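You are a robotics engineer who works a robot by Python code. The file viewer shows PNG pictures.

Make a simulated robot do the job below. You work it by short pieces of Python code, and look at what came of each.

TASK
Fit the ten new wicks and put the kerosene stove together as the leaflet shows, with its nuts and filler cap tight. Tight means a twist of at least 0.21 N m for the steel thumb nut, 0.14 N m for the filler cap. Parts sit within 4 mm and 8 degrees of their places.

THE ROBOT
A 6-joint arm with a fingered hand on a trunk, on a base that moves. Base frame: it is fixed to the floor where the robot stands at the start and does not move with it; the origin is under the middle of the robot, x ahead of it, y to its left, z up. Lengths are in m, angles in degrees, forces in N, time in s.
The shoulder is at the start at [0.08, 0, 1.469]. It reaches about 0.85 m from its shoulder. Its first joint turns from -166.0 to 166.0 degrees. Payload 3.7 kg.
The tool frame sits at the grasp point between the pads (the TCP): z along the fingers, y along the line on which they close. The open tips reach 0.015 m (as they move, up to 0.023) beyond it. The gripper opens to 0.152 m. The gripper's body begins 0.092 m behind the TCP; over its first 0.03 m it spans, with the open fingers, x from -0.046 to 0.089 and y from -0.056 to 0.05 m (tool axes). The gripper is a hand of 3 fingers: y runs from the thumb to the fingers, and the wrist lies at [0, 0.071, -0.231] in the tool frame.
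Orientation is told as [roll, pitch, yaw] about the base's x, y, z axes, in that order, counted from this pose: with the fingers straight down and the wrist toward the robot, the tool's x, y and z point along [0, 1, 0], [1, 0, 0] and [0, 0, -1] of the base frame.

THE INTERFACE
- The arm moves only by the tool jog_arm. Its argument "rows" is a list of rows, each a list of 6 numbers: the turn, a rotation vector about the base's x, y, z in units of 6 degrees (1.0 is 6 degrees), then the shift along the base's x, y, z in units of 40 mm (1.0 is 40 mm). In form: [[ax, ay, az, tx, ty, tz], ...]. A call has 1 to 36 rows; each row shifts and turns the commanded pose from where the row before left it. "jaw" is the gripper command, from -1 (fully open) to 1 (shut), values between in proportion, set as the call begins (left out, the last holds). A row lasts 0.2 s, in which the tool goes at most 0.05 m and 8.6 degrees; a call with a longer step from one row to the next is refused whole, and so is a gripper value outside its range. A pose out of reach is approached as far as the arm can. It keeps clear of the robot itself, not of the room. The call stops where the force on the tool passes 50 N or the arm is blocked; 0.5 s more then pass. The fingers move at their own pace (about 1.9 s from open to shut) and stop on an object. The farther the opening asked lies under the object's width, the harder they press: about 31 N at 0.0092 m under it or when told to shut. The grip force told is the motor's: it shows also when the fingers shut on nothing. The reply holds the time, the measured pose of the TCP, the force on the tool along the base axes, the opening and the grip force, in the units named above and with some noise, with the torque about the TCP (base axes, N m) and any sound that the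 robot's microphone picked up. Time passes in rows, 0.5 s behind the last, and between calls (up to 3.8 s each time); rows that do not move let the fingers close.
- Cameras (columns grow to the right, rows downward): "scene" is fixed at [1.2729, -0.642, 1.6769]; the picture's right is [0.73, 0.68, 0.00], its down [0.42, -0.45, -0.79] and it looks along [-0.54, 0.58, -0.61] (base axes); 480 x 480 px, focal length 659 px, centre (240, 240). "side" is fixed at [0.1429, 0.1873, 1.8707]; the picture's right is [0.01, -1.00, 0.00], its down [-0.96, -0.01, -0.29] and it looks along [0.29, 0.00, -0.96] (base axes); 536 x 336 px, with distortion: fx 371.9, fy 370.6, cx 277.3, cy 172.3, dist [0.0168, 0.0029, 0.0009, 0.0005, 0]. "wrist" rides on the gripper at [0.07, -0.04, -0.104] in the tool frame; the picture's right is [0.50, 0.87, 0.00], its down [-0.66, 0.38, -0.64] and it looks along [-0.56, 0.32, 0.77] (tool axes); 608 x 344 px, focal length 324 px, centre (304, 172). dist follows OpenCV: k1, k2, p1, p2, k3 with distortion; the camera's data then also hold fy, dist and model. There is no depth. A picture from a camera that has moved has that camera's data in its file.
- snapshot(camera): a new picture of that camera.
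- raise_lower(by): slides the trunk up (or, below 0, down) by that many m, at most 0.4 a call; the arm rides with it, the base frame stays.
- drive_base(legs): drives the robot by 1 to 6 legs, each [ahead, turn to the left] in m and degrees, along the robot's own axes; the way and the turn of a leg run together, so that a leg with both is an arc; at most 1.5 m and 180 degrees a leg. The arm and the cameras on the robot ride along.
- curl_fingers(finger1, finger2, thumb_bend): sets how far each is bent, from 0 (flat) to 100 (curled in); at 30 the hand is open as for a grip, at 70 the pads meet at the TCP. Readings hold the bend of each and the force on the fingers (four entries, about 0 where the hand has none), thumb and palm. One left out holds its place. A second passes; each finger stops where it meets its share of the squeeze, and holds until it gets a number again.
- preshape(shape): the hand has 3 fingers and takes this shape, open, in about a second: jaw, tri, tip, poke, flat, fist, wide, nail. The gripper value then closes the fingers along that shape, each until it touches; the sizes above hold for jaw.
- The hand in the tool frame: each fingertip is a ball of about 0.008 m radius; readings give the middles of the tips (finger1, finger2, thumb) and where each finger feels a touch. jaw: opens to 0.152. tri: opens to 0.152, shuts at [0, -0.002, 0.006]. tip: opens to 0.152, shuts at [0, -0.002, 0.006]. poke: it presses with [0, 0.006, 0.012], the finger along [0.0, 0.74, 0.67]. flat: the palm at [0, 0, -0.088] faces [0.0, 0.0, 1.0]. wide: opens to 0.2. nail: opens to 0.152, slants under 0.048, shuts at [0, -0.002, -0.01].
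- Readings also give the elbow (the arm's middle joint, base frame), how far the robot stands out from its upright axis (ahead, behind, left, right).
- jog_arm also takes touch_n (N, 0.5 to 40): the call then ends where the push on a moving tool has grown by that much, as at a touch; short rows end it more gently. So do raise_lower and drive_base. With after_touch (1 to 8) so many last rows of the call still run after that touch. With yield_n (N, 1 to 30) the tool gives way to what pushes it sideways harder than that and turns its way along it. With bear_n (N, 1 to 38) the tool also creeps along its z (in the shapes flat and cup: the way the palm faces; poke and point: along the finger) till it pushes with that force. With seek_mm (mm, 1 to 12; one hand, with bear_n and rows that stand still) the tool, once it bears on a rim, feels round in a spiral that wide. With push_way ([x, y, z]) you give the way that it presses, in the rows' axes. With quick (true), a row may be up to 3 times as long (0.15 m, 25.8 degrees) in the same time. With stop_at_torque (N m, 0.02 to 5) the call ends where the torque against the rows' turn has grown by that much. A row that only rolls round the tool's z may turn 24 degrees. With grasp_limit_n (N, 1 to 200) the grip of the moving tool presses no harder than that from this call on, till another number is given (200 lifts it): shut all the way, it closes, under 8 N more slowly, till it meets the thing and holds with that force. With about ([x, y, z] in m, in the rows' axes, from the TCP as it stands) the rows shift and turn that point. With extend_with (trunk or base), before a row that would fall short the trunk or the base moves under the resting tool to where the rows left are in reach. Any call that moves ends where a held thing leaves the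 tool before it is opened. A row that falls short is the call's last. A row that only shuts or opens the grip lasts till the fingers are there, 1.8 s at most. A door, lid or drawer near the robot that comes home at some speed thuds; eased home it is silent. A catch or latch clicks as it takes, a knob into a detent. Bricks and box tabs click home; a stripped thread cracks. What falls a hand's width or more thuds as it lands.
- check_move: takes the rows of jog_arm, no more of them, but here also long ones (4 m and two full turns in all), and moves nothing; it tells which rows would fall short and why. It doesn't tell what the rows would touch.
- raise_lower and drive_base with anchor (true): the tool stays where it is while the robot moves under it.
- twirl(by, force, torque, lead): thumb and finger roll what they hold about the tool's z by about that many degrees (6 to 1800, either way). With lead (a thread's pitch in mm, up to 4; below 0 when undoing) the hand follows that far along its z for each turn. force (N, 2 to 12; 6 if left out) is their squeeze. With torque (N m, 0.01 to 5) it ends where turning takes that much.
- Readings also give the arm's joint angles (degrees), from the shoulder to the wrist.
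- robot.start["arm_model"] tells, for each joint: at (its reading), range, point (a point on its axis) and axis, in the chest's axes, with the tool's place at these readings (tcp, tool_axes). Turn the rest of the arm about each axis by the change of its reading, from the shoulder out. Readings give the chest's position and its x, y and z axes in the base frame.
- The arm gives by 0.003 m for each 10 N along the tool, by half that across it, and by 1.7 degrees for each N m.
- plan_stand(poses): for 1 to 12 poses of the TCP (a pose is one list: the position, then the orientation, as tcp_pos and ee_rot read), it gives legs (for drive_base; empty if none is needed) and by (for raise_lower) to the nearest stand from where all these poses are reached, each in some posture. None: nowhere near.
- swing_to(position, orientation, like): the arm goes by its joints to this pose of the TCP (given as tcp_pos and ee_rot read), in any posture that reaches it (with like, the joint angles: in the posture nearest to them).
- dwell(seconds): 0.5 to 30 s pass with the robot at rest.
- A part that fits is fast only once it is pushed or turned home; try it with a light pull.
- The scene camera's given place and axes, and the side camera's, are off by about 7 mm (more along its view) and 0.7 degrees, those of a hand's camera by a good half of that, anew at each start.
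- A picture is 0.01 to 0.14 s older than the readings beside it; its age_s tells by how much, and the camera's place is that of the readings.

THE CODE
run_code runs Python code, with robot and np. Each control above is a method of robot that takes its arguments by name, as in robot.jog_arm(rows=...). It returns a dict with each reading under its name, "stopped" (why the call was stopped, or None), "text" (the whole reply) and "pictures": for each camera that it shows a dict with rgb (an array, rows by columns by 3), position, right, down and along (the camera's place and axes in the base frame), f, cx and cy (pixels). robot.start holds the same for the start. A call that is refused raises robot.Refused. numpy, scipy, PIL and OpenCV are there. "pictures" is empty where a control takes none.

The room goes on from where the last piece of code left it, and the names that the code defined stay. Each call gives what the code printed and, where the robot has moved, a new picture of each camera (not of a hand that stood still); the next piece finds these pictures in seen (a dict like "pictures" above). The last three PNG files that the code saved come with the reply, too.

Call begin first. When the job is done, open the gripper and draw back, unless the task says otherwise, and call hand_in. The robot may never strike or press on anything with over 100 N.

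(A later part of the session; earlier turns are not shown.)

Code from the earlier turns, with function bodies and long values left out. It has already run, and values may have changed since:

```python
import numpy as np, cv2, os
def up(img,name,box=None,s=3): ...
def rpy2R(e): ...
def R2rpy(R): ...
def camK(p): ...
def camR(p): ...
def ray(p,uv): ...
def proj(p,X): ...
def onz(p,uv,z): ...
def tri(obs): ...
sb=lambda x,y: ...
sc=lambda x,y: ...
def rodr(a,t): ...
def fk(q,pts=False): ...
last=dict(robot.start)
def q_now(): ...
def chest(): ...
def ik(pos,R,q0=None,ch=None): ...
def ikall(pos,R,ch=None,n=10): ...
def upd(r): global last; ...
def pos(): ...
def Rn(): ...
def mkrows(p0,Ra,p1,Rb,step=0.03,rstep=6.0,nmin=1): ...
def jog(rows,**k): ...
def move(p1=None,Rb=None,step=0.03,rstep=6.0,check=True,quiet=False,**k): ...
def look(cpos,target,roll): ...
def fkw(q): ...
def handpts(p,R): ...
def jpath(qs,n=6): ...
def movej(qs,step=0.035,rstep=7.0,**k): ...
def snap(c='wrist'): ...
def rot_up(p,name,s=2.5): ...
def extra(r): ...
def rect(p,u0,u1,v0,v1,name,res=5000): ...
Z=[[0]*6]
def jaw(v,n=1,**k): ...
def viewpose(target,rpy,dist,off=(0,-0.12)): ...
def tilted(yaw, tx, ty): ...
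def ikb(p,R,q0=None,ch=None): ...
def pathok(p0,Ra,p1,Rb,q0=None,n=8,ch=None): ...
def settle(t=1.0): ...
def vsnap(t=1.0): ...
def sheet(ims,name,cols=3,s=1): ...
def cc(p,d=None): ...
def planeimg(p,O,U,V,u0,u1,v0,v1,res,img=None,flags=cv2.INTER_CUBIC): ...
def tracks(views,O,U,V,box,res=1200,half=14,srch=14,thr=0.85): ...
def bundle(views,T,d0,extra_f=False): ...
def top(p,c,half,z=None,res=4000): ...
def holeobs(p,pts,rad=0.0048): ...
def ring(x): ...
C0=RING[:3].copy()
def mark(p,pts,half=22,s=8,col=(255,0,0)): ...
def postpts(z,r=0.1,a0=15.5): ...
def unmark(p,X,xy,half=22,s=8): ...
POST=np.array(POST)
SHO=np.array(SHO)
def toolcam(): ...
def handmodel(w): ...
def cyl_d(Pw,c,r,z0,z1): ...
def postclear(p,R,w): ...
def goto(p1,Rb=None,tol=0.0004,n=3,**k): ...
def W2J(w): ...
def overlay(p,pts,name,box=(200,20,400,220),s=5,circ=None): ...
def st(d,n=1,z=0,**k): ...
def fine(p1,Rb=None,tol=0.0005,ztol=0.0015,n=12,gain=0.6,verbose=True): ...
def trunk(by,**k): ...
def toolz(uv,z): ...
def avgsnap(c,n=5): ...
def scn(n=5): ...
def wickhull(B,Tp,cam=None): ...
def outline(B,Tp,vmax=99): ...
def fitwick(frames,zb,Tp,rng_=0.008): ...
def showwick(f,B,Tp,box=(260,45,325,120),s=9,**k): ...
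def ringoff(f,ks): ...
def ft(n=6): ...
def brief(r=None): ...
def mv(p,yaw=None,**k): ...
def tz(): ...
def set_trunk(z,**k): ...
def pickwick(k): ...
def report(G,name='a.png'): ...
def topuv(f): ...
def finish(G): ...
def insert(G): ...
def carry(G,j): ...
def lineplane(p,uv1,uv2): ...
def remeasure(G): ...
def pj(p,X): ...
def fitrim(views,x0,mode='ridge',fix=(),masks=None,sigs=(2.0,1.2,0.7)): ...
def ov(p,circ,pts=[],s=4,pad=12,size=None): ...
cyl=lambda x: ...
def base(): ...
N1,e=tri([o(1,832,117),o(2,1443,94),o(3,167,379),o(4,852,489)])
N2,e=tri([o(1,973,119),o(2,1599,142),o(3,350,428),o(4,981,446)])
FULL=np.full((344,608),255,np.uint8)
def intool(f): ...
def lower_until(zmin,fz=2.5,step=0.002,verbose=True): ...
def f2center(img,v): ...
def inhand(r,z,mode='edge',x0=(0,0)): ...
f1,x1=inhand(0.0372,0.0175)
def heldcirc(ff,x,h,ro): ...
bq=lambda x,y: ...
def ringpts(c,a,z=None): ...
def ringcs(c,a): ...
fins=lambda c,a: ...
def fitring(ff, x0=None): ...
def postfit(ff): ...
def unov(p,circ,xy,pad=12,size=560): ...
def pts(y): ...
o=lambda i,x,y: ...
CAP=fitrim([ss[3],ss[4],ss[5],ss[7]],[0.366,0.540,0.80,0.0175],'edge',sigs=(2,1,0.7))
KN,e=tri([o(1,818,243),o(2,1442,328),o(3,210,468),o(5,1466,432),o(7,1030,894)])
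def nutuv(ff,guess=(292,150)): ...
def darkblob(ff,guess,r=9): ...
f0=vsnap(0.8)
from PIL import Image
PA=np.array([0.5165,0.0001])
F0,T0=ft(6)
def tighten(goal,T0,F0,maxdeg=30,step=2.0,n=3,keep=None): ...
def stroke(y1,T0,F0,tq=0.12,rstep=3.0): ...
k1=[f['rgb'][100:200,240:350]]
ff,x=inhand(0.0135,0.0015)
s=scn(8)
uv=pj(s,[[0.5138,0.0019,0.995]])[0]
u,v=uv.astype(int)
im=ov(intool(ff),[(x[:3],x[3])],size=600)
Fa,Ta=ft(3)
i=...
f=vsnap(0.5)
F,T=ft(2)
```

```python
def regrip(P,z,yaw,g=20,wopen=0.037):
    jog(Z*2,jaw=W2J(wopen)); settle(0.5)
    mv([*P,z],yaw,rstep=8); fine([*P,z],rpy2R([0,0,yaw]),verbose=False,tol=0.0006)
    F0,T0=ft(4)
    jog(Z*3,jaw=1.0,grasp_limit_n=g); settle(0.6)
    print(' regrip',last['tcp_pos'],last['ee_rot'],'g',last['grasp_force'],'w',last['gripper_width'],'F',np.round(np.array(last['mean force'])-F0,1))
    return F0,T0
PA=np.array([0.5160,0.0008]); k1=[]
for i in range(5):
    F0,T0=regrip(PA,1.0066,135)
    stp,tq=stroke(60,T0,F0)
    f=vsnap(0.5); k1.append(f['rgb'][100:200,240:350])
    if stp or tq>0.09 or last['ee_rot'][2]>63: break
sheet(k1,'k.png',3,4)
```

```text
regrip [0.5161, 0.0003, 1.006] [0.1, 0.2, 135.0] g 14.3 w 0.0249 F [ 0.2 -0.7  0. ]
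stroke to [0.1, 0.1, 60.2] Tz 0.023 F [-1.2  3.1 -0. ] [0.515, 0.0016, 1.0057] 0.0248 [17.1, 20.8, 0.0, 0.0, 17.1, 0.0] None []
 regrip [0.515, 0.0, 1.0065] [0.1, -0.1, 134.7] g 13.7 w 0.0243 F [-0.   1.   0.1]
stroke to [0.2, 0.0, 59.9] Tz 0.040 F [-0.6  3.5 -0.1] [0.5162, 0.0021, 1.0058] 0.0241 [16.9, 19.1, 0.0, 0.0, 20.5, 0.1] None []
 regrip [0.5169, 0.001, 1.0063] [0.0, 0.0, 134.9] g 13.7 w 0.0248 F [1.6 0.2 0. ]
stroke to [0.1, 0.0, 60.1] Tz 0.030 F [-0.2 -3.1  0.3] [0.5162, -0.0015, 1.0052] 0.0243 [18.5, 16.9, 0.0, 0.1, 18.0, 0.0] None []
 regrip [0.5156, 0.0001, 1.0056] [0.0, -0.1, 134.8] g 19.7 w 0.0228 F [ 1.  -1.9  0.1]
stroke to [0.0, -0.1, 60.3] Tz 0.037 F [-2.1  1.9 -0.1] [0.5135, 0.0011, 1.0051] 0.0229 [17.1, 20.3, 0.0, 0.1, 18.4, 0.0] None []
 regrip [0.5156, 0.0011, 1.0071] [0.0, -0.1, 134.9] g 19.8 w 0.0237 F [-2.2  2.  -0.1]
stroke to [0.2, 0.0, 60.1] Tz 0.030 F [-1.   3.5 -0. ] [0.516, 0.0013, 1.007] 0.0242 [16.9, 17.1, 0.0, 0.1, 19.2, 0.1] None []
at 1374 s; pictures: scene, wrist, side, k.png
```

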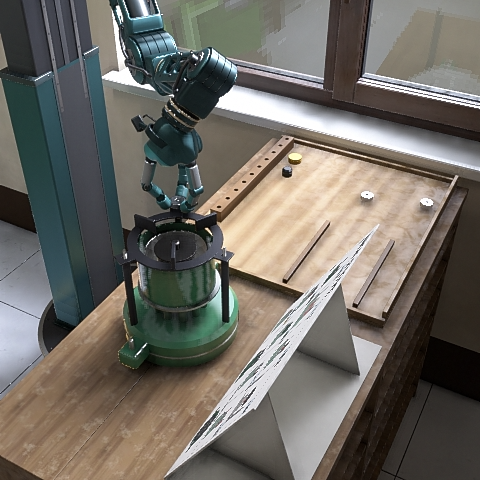

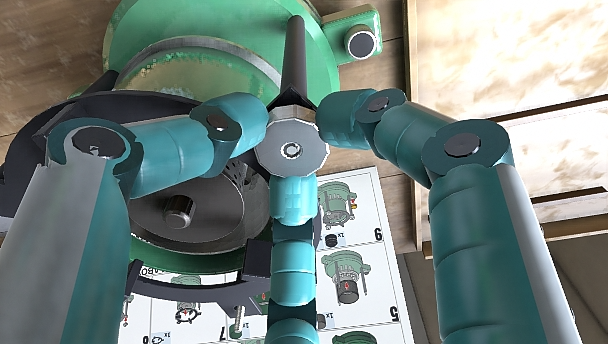

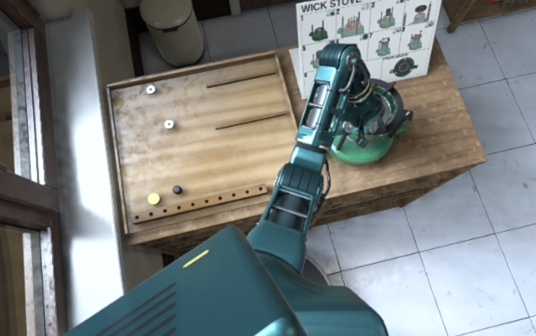

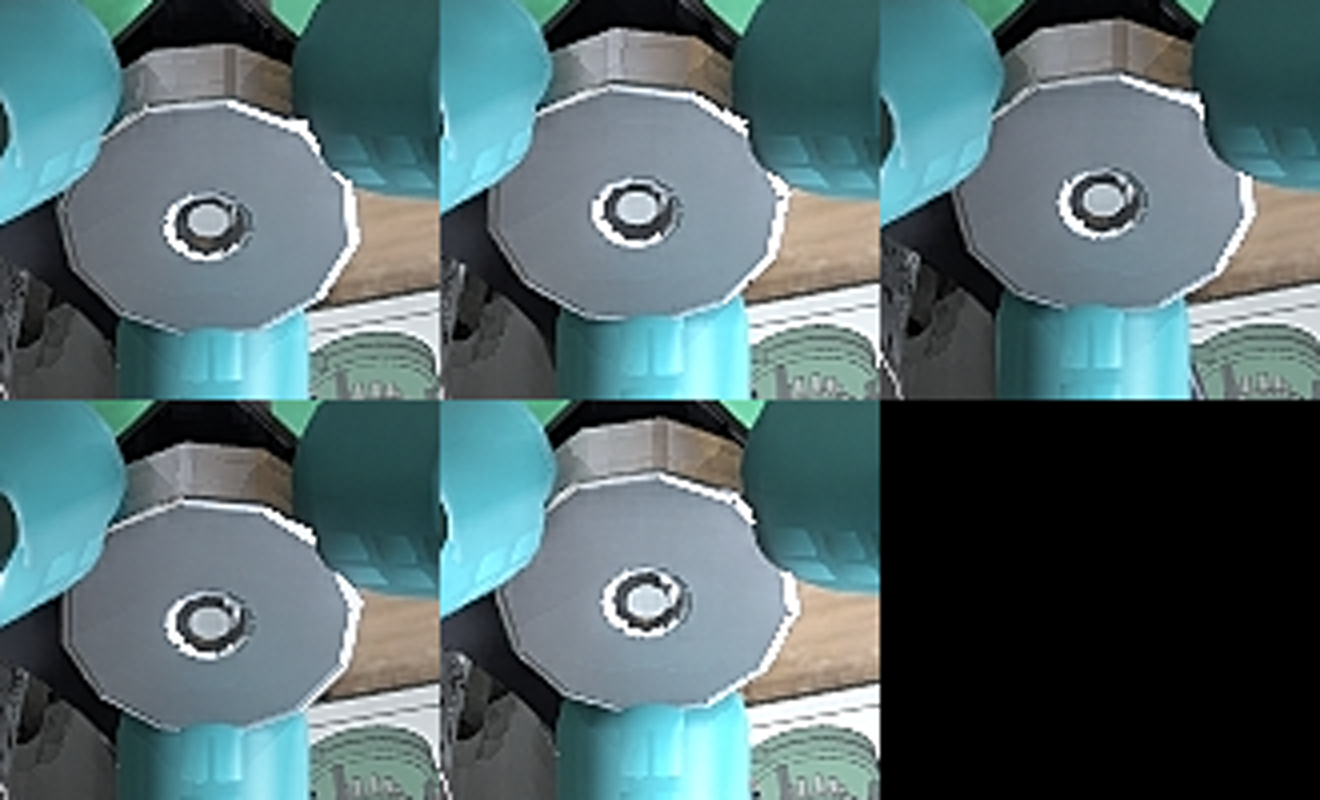

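```python
PA=np.array([0.5158,0.0008]); k1=[]
for i in range(5):
    F0,T0=regrip(PA,1.0056,135)
    stp,tq=stroke(60,T0,F0)
    f=vsnap(0.5); k1.append(f['rgb'][100:200,240:350])
    if stp or tq>0.09 or last['ee_rot'][2]>63: break
sheet(k1,'k.png',3,4); print(last['touch'])
```

```text
regrip [0.5166, 0.0014, 1.006] [-0.1, 0.1, 134.7] g 14.4 w 0.0255 F [ 1.6  0.5 -0.1]
stroke to [-0.4, 0.2, 60.3] Tz 0.030 F [3.2 0.  0.5] [0.5166, 0.0006, 1.0047] 0.0255 [18.7, 17.9, 0.0, 0.1, 17.0, 0.0] None []
 regrip [0.5163, 0.0, 1.0062] [0.1, -0.1, 134.8] g 19.8 w 0.0232 F [ 1.7 -2.2 -0.3]
stroke to [0.4, -0.2, 60.3] Tz 0.010 F [-0.8  1.2  0. ] [0.5151, 0.0009, 1.0054] 0.0231 [15.9, 20.8, 0.0, 0.0, 19.2, 0.0] None []
 regrip [0.5161, 0.0008, 1.0042] [-0.1, 0.0, 134.9] g 14.0 w 0.0256 F [-1.1  0.8  0.1]
stroke to [0.0, 0.3, 59.9] Tz 0.050 F [-3.6  3.1 -0.2] [0.5157, 0.0018, 1.0041] 0.0253 [17.1, 15.4, 0.0, 0.1, 19.7, 0.0] None []
 regrip [0.5159, 0.0016, 1.005] [0.1, -0.1, 134.9] g 13.5 w 0.0251 F [ 0.7 -0.2 -0.6]
stroke to [0.0, -0.1, 60.2] Tz 0.040 F [-0.7  0.8 -0.3] [0.5154, 0.0016, 1.005] 0.0249 [13.2, 12.3, 0.1, 0.0, 11.8, 0.0] None []
 regrip [0.5166, 0.0016, 1.0047] [0.1, 0.1, 134.8] g 13.8 w 0.0263 F [-0.1 -0.3 -0.4]
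stroke to [0.1, -0.1, 60.2] Tz 0.010 F [0.5 0.1 0.2] [0.5169, 0.0014, 1.0044] 0.0261 [11.6, 14.2, 0.1, 0.1, 12.5, 0.0] None []
[[0.0129, 0.0078, 0.0049], [-0.012, 0.0065, 0.0065], [-0.0018, -0.0147, 0.0046]]
at 1470 s; pictures: scene, wrist, side, k.png
```

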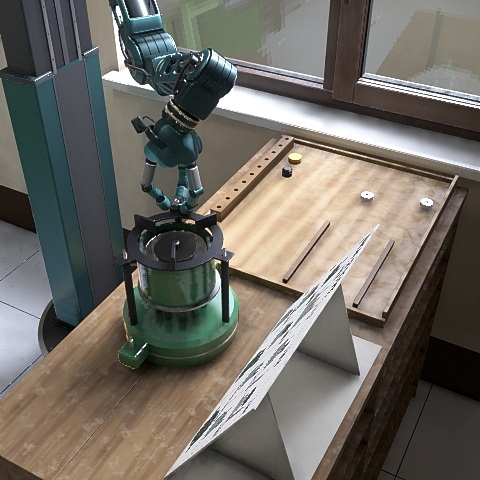

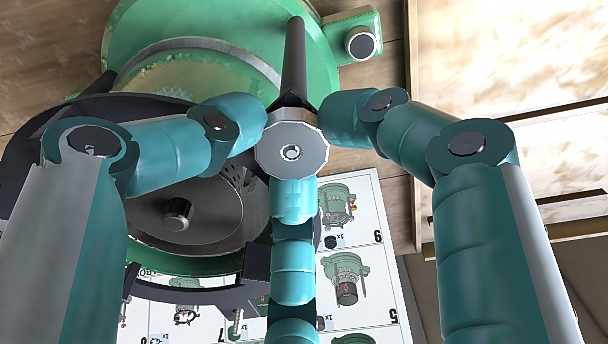

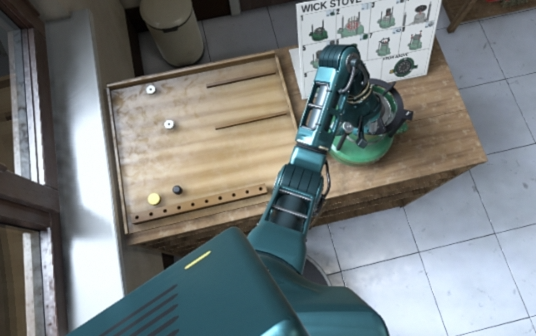

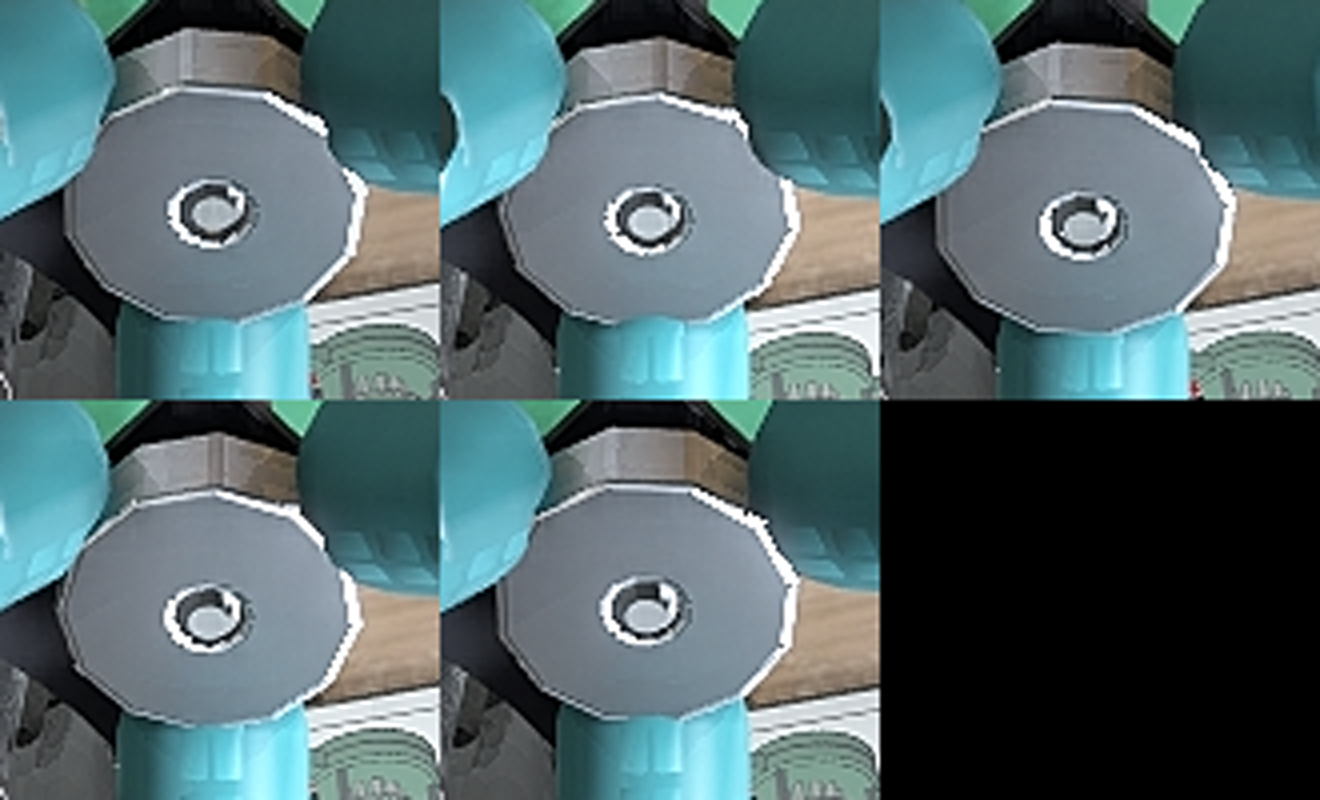

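```python
PA=np.array([0.5163,0.0012]); k1=[]
for i in range(6):
    F0,T0=regrip(PA,1.0045,135)
    stp,tq=stroke(60,T0,F0)
    f=vsnap(0.5); k1.append(f['rgb'][100:200,240:350])
    if stp or tq>0.09 or last['ee_rot'][2]>63: break
sheet(k1,'k.png',3,4); print(last['touch'])
```

```text
regrip [0.5163, 0.001, 1.0027] [0.2, 0.1, 135.1] g 13.8 w 0.0259 F [ 0.1  0.6 -0.1]
stroke to [-0.1, 0.2, 60.1] Tz 0.058 F [-1.3  0.5 -0. ] [0.5167, 0.0006, 1.0027] 0.0259 [17.2, 16.6, 0.0, 0.1, 18.4, 0.0] None []
 regrip [0.5156, 0.0008, 1.0036] [0.0, 0.3, 134.8] g 20.0 w 0.0243 F [ 1.  -1.5 -1.2]
stroke to [0.3, 0.2, 75.6] Tz -0.052 F [-1.3 -1.1 -3.5] [0.5154, -0.0001, 1.0035] 0.0252 [18.8, 20.8, 0.0, 0.0, 19.3, 0.0] stopped in row 22: the torque grew by the amount asked; the commanded pose is now the measured one ['stopped in row 22: the torque grew by the amount asked; the commanded pose is now the measured one']
[[0.0122, 0.0073, 0.005], [-0.013, 0.0079, 0.0057], [-0.0014, -0.0139, 0.0059]]
at 1511 s; pictures: scene, wrist, side, k.png
```

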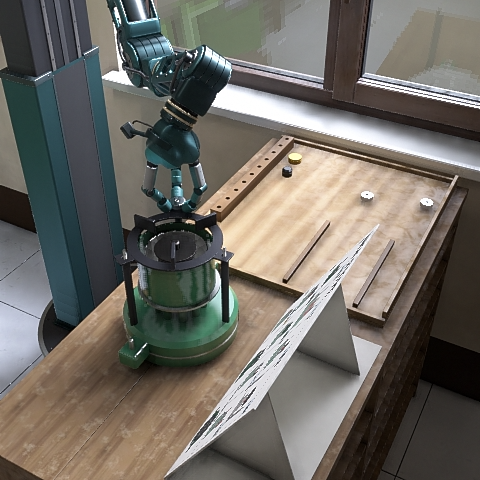

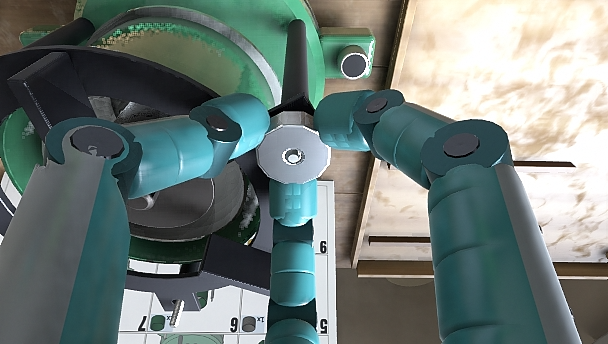

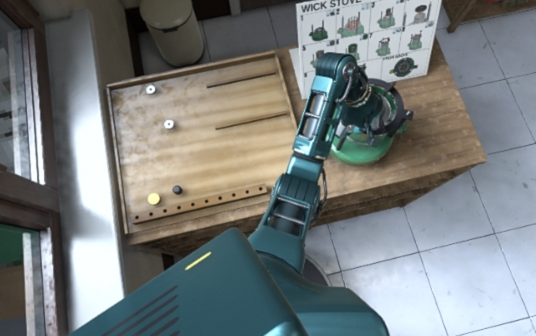

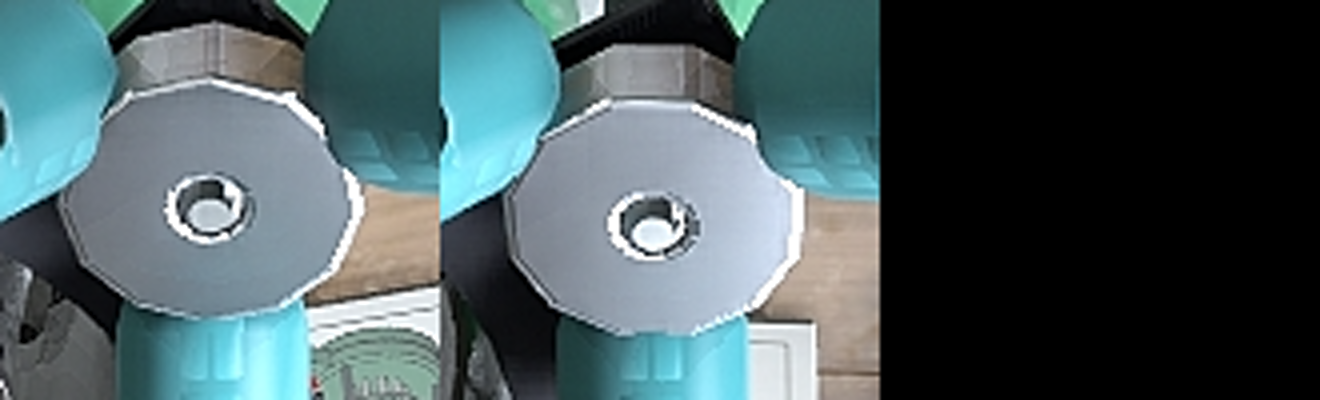

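```python
kk=[]
lg=tighten(0.29,T0,F0,maxdeg=15,step=1.5,keep=kk)
sheet(kk,'k.png',4,3)
```

```text
yaw 74.2 Tz 0.105 F [-2.7 -1.7 -3.9] w 0.0249 [18.6, 21.6, 0.1, 0.1, 16.8, 0.0] [0.5155, 0.0002, 1.0035]
yaw 73.1 Tz 0.165 F [-3.1  1.2 -3.7] w 0.0249 [17.3, 26.4, 0.0, 0.0, 17.2, 0.0] [0.5154, 0.0004, 1.0036]
yaw 71.7 Tz 0.245 F [-2.8  1.1 -3.8] w 0.0249 [16.1, 29.9, 0.0, 0.0, 17.3, 0.0] [0.5158, 0.0018, 1.0033]
yaw 70.2 Tz 0.270 F [-2.8  1.8 -3.7] w 0.0252 [15.0, 32.0, 0.1, 0.0, 17.7, 0.0] [0.5158, 0.002, 1.0033]
yaw 68.8 Tz 0.345 F [-2.5  2.2 -3.7] w 0.0248 [12.8, 35.1, 0.0, 0.0, 18.0, 0.0] [0.5145, 0.0024, 1.0039]
at 1528 s; pictures: scene, wrist, side, k.png
```

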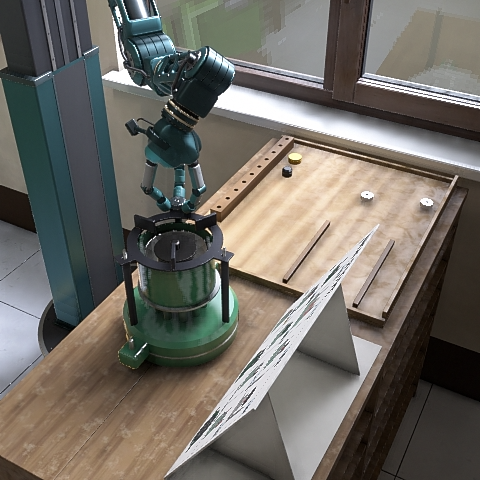

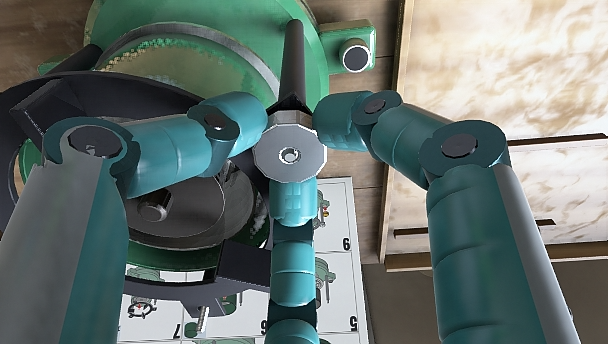

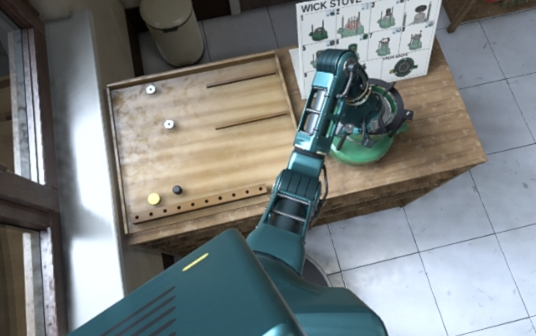

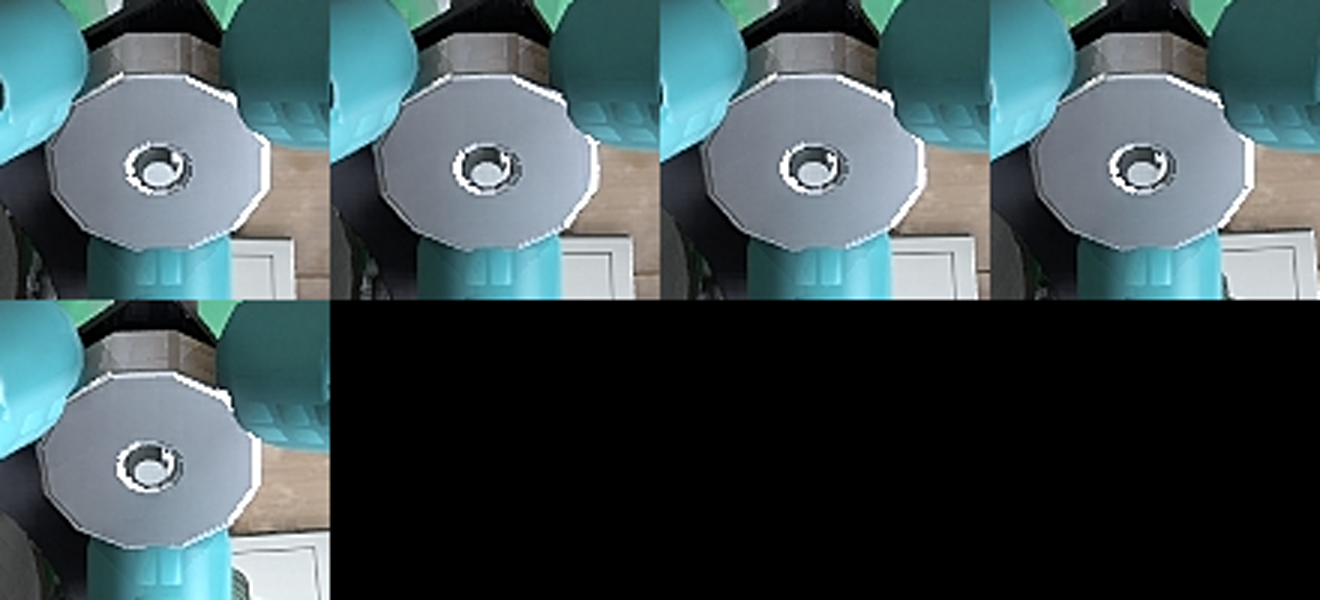

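```python
jog(Z*2,jaw=W2J(0.042)); settle(0.6); brief()
fA=vsnap(0.5)
trunk(0.02); mv(pos()+[0,0,0.05],100); brief()
f=cc(vsnap(1.0))
overlay(f,[np.r_[p[:2],1.003] for p in POST],'w.png',(0,0,608,344),2,circ=[(np.r_[C0[:2],0.987],0.082)])
s=scn(6); overlay(s,[np.r_[p[:2],1.003] for p in POST],'s.png',(100,170,260,380),5,circ=[(np.r_[C0[:2],0.987],0.082)]);
print(N1,N2,CAP,KN,SHO,chest())
```

```text
t 1529.9 pos [0.5157, 0.0006, 1.0049] rot [0.2, 0.3, 68.1] F [-0.21, 0.1, 2.77] T [0.01, -0.1, -0.02] w 0.0426 g 0.3 q [32, 32, 81, -43, -110, -103]
t 1533.1 pos [0.5158, -0.0007, 1.0743] rot [-0.4, 0.1, 99.8] F [1.0, 0.1, 0.2] T [0.0, 0.03, 0.03] w 0.042 g 0.1 q [33, 29, 98, -35, -102, -134]
[0.7243 0.5896 0.7954] [0.6024 0.5175 0.7983] [0.3665 0.5409 0.8011 0.0171] [0.3937 0.4758 0.8047] [[ 0.6735 -0.0396  0.9842]
 [ 0.5137  0.002   0.9842]
 [ 0.5574 -0.1574  0.9842]] (array([0.0232, 0.1901, 1.4534]), array([[ 0.9697, -0.2443,  0.0001],
       [ 0.2443,  0.9697, -0.0001],
       [-0.0001,  0.0001,  1.    ]]))
at 1534 s; pictures: scene, wrist, side, w.png, s.png
```

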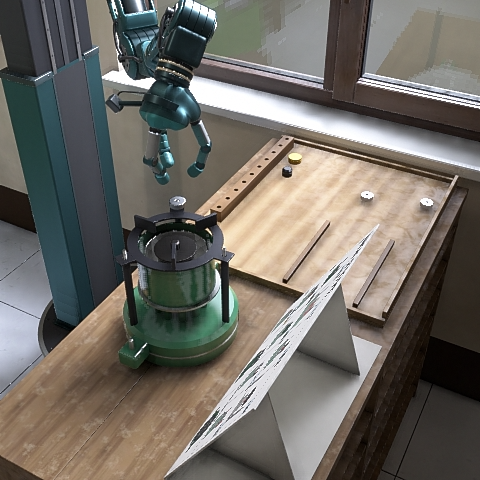

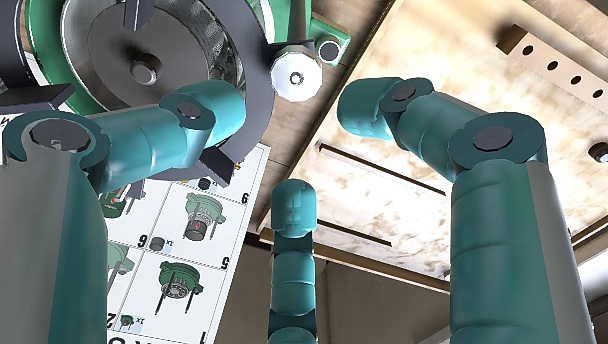

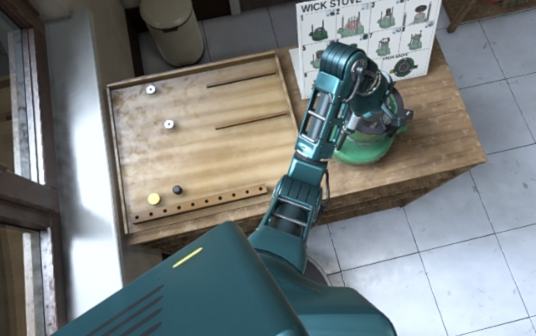

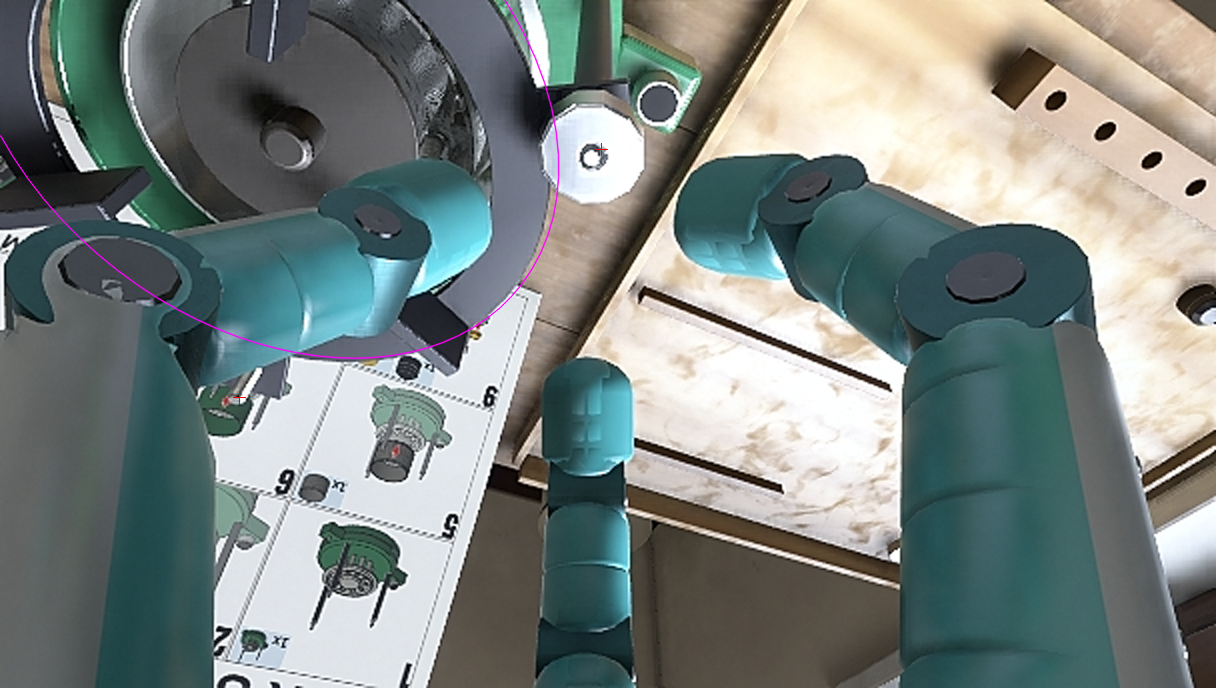

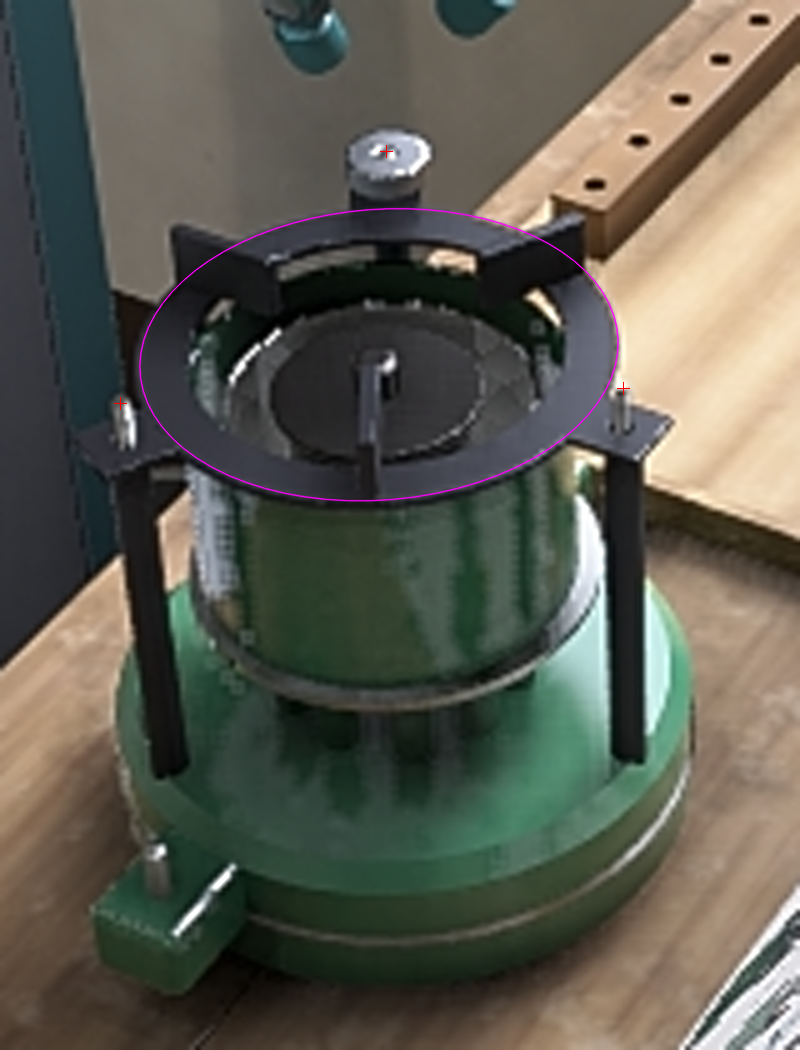

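```python
def chz(z):
    c,Rc=chest(); c=c.copy(); c[2]=z; return (c,Rc)
def reach(p,yaws,zs,R=None):
    for z in zs:
        s='trunk %.2f: '%z
        for y in yaws:
            c,Rc=chest(); az=np.degrees(np.arctan2(p[1]-c[1],p[0]-c[0]))
            q0=q_now().copy(); q0[0]=q0[0]+(np.degrees(np.arctan2(pos()[1]-c[1],pos()[0]-c[0]))-az)
            q,e=ikb(np.array(p),rpy2R([0,0,y]) if R is None else R(y),q0,chz(z))
            s+=' %d:%s'%(y,'('+','.join('%d'%x for x in q)+')' if e<1e-3 else 'x%.3f'%e)
        print(s)
print('N2'); reach([0.6023,0.5176,0.806],[130,150,170,190],[1.15,1.2,1.25])
print('B'); reach([0.5574,-0.1574,1.005],[50,65,80,100,120],[1.3,1.35,1.4,1.45])
print('C'); reach([0.6736,-0.0396,1.005],[70,85,100,120,140],[1.25,1.3,1.35,1.4])
```

```text
N2
trunk 1.15:  130:(-24,62,37,-40,-96,-97) 150:(-23,55,53,-36,-91,-118) 170:(-22,50,63,-27,-85,-138) 190:(-20,47,69,-15,-80,-158)
trunk 1.20:  130:(-24,65,20,-40,-85,-88) 150:(-23,53,46,-36,-83,-113) 170:(-22,48,57,-28,-77,-134) 190:(-20,44,64,-16,-72,-155)
trunk 1.25:  130:x0.047 150:(-23,54,32,-38,-74,-105) 170:(-22,47,48,-30,-68,-129) 190:(-20,43,56,-17,-63,-152)
B
trunk 1.30:  50:(45,68,36,-41,-106,-93) 65:(45,61,50,-40,-102,-109) 80:(46,57,59,-36,-97,-123) 100:(47,53,68,-27,-92,-142) 120:(49,50,74,-15,-88,-160)
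trunk 1.35:  50:(45,67,27,-40,-98,-86) 65:(45,59,44,-40,-96,-104) 80:(46,54,55,-36,-91,-119) 100:(47,49,65,-27,-85,-138) 120:(50,46,71,-15,-81,-158)
trunk 1.40:  50:x0.023 65:(45,58,35,-39,-88,-97) 80:(46,52,48,-36,-84,-114) 100:(47,47,59,-28,-78,-134) 120:(50,44,65,-15,-73,-156)
trunk 1.45:  50:x0.074 65:x0.017 80:(46,53,36,-37,-75,-106) 100:(47,46,50,-29,-69,-129) 120:(50,42,57,-17,-63,-153)
C
trunk 1.25:  70:x0.057 85:(31,80,17,-39,-89,-104) 100:(31,70,41,-34,-90,-124) 120:(33,65,54,-24,-87,-145) 140:(35,62,60,-11,-84,-164)
trunk 1.30:  70:x0.068 85:x0.009 100:(31,66,38,-34,-85,-121) 120:(33,60,52,-25,-81,-142) 140:(35,58,58,-12,-78,-163)
trunk 1.35:  70:x0.091 85:x0.033 100:(31,65,30,-35,-77,-115) 120:(33,58,47,-25,-74,-139) 140:(35,54,54,-12,-71,-161)
trunk 1.40:  70:x0.128 85:x0.071 100:x0.015 120:(33,57,38,-27,-65,-134) 140:(35,53,47,-13,-62,-159)
at 1534 s; pictures: none, as the robot has not moved
```

```python
mv([0.6023,0.5176,1.075],160); brief()
trunk(-0.22); fine([0.6023,0.5176,0.855],rpy2R([0,0,160])); brief()
f=cc(vsnap(1.0)); g=pj(f,[[0.6023,0.5176,0.8045]])[0]; print(g)
x=fitrim([f],[0.6023,0.5176,0.8045,0.0138],'edge',fix=(2,3),masks=[FULL],sigs=(1.5,0.8)); print(x)
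Image.fromarray(ov(f,[(x[:3],x[3])],[x[:3]],size=500)).save('k.png')
```

```text
t 1538.7 pos [0.602, 0.5179, 1.0756] rot [0.2, -0.3, 160.3] F [0.3, -0.1, 0.3] T [0.02, 0.0, -0.04] w 0.042 g 0.0 q [-23, 51, 55, -33, -83, -126]
  fine err [-0.4 -0.2 -1.3] it 3
t 1543.4 pos [0.6019, 0.5174, 0.8537] rot [-0.2, 0.0, 160.3] F [0.7, 0.6, -1.0] T [0.01, -0.01, 0.02] w 0.042 g 0.1 q [-23, 50, 55, -33, -82, -125]
[292.9564  93.8132]
[0.603  0.5175 0.8045 0.0138]
at 1544 s; pictures: scene, wrist, side, k.png
```

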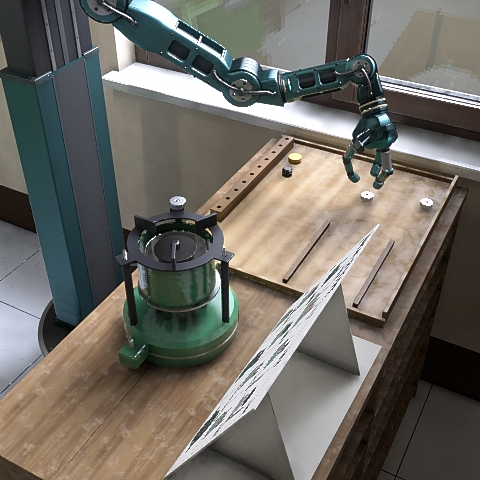

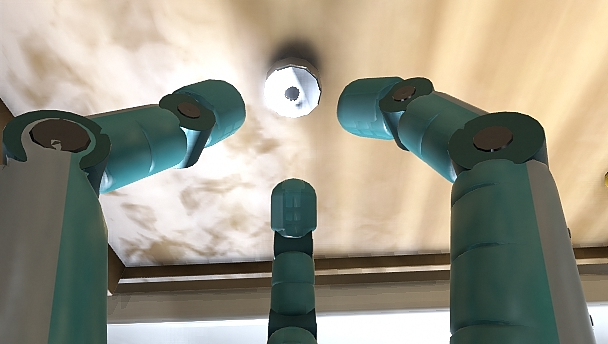

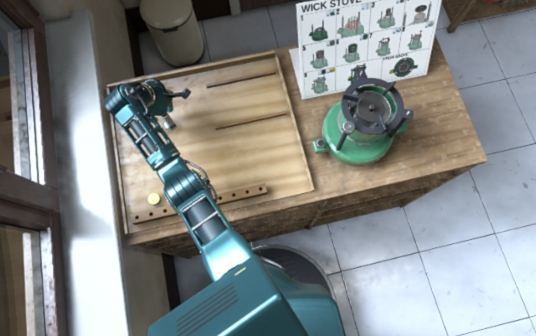

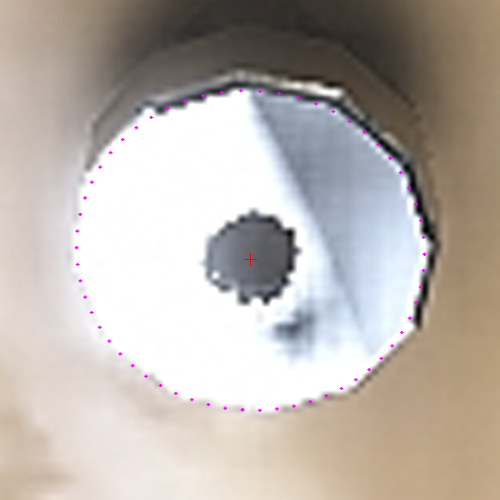

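```python
fine([0.603,0.5175,0.854],rpy2R([0,0,160]))
trunk(0.816-pos()[2]); settle(0.6); fine([0.603,0.5175,0.816],rpy2R([0,0,160])); 
trunk(0.8058-pos()[2]); settle(0.7); brief(); print(last['touch'])
f0=vsnap(0.5)
jog(Z*3,jaw=1.0,grasp_limit_n=12); settle(0.7); brief(); print(last['finger forces'],last['touch'])
f1=vsnap(0.5)
trunk(0.01); trunk(0.03); 
ff,x=inhand(0.0138,0.0015); print(toolz(darkblob(ff,nutuv(ff))[0],0.001))
sheet([f['rgb'][90:210,230:360] for f in (f0,f1,ff)],'k.png',3,3)
```

```text
fine err [-0.3 -0.3 -0.2] it 7
  fine err [-0.3  0.2 -0.5] it 4
t 1553.2 pos [0.6018, 0.5179, 0.8056] rot [-0.2, 0.0, 160.3] F [-0.22, 0.0, -0.07] T [-0.02, -0.01, -0.02] w 0.042 g 0.0 q [-23, 51, 55, -33, -82, -125]
Traceback (most recent call last):
  File "code106", line 3, in <module>
    trunk(0.8058-pos()[2]); settle(0.7); brief(); print(last['touch'])
                                                        ~~~~^^^^^^^^^
KeyError: 'touch'
at 1553 s; pictures: scene, wrist, side
```

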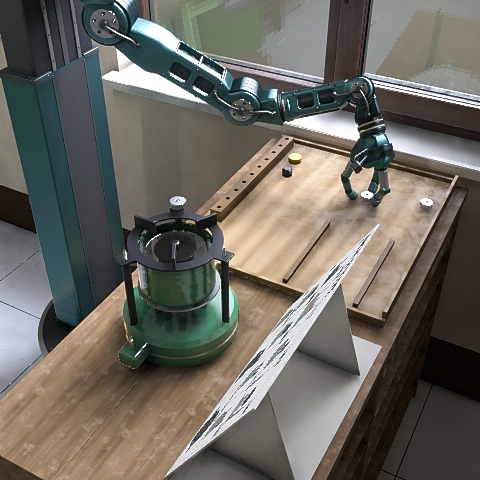

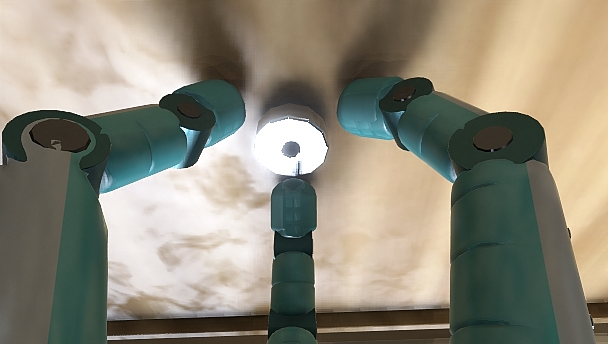

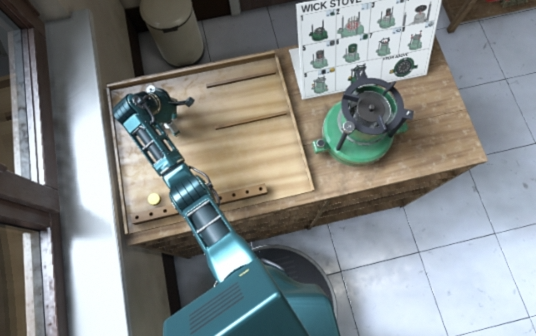

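```python
f0=vsnap(0.5)
jog(Z*3,jaw=1.0,grasp_limit_n=12); settle(0.7); brief(); print(last['finger forces'],last.get('touch'))
f1=vsnap(0.5)
trunk(0.01); trunk(0.03); 
ff,x=inhand(0.0138,0.0015); print(toolz(darkblob(ff,nutuv(ff))[0],0.001))
sheet([f['rgb'][90:210,230:360] for f in (f0,f1,ff)],'k.png',3,3)
```

```text
t 1556.0 pos [0.6019, 0.5179, 0.8053] rot [-0.2, 0.0, 160.3] F [-0.47, 0.04, 0.24] T [-0.04, 0.03, 0.02] w 0.0264 g 12.0 q [-23, 51, 55, -33, -82, -125]
[10.6, 11.3, 0.0, 0.1, 9.0, 0.0] [[0.0106, 0.0074, 0.0057], [-0.0124, 0.0075, 0.0058], [-0.002, -0.016, 0.0041]]
inhand [-0.0003 -0.0005  0.0016  0.0138] 0.0263 [10.3, 10.7, 0.0, 0.0, 8.9, 0.1]
[ 0.0004 -0.0008  0.001 ]
at 1559 s; pictures: scene, wrist, side, k.png
```

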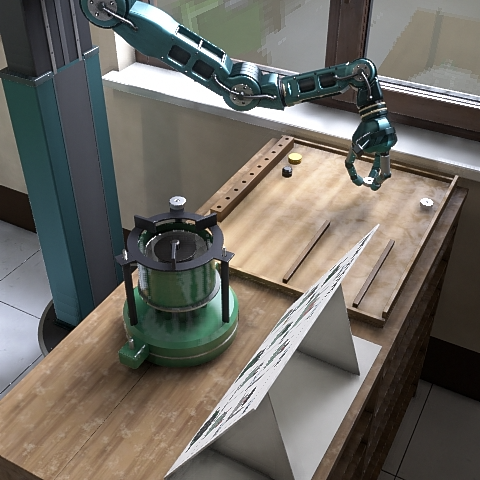

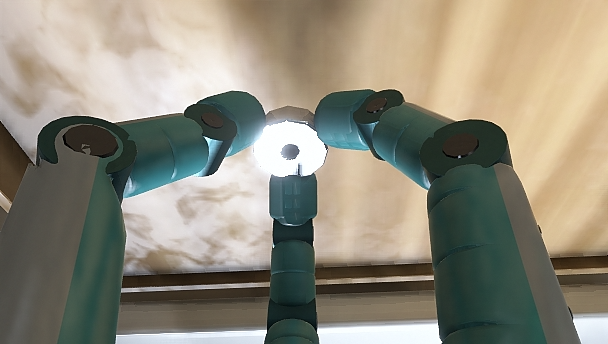

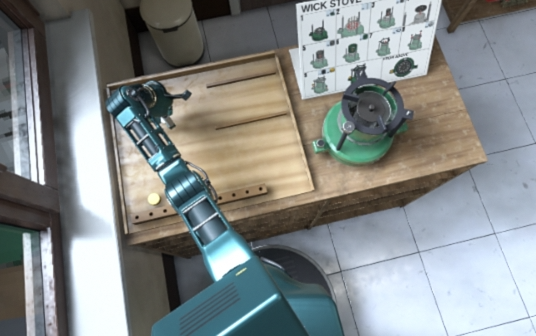

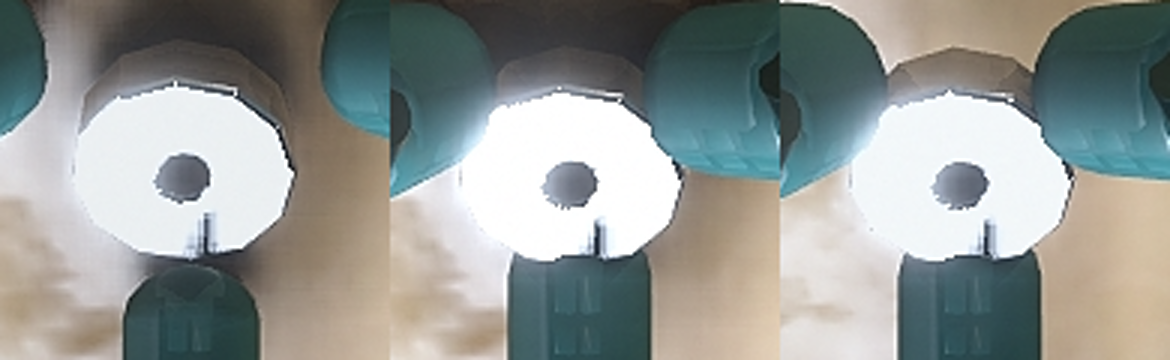

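```python
mv([0.602,0.518,0.93]); trunk(0.135)
mv([0.6736,-0.0396,1.065],125); fine([0.6736,-0.0396,1.065],rpy2R([0,0,125])); brief(); print(tz())
f=cc(vsnap(1.0)); fC1=f
overlay(f,[np.r_[p[:2],1.004] for p in POST]+[np.r_[POST[0][:2],0.987]],'w.png',(200,20,400,200),5,circ=[(np.r_[C0[:2],0.987],0.082)]);
```

```text
fine err [ 0.4 -0.1 -0.8] it 8
t 1574.6 pos [0.674, -0.0397, 1.0642] rot [0.2, 0.1, 124.9] F [-1.2, -0.4, -0.3] T [-0.02, 0.01, 0.02] w 0.0258 g 12.1 q [34, 60, 54, -22, -80, -147]
1.3612
at 1576 s; pictures: scene, wrist, side, w.png
```

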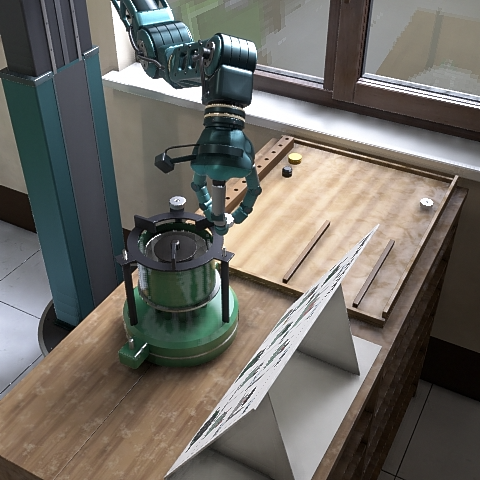

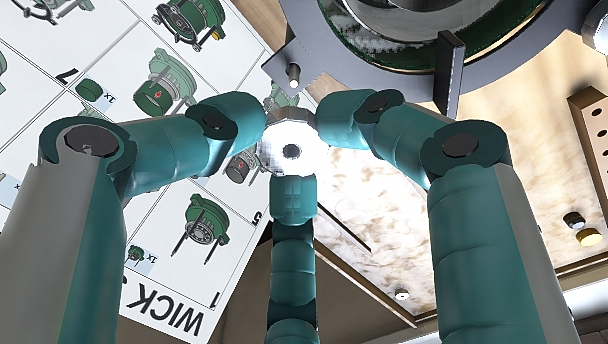

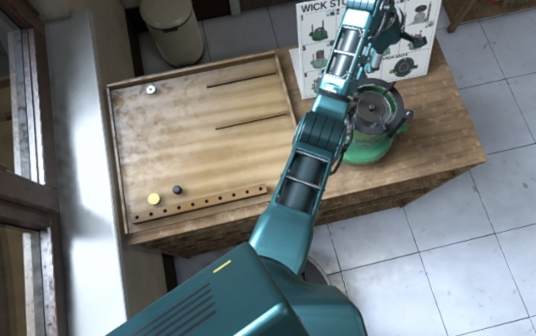

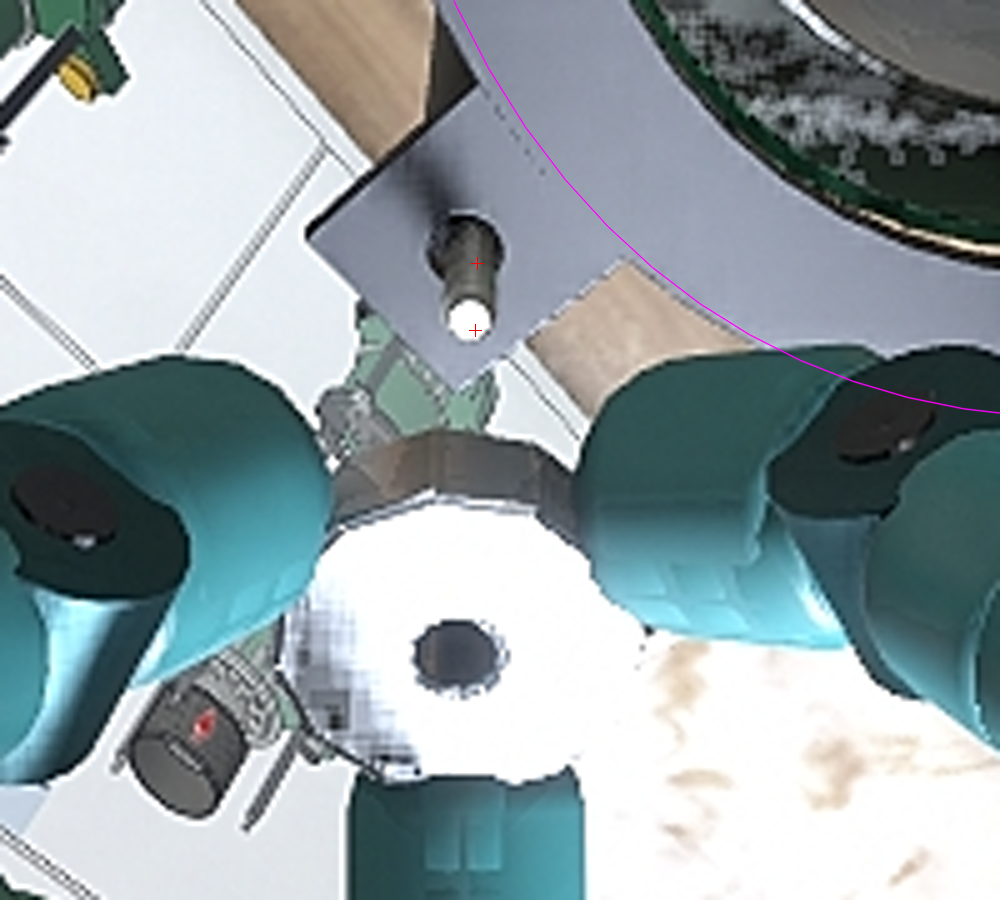

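```python
def brightblob(ff,guess,r=7):
    g=ff['rgb'].astype(float).mean(2); u0,v0=int(round(guess[0])),int(round(guess[1])); sub=g[v0-r:v0+r+1,u0-r:u0+r+1]
    th=(np.percentile(sub,40)+sub.max())/2; n,lab,stt,cen=cv2.connectedComponentsWithStats((sub>th).astype(np.uint8)); i=lab[r,r]
    return cen[i]+[u0-r,v0-r],stt[i]
u1,_=brightblob(fC1,(293.4,83.4)); print(u1,_,onz(fC1,u1,1.004))
trunk(-0.022); fC2=cc(vsnap(1.0)); g=pj(fC2,[onz(fC1,u1,1.004)])[0]
u2,_=brightblob(fC2,g); print(g,u2,_,onz(fC2,u2,1.004),tri([(fC1,u1),(fC2,u2)])); brief()
overlay(fC2,[onz(fC2,u2,1.004)],'w.png',(220,40,380,200),5);
```

```text
[293.4286  83.6735] [ 4  4  8  8 49] [ 0.6738 -0.0408  1.004 ]
[288.9034 106.1009] [289.1667 107.6   ] [  0   0  15  15 150] [ 0.674 -0.04   1.004] (array([ 0.6718, -0.0443,  1.0127]), [0.0001, 0.0001])
t 1577.6 pos [0.6733, -0.0396, 1.0427] rot [0.2, 0.1, 124.9] F [-0.16, -0.03, -0.77] T [0.0, 0.01, -0.02] w 0.0258 g 12.0 q [34, 60, 54, -22, -80, -147]
at 1578 s; pictures: scene, wrist, side, w.png
```

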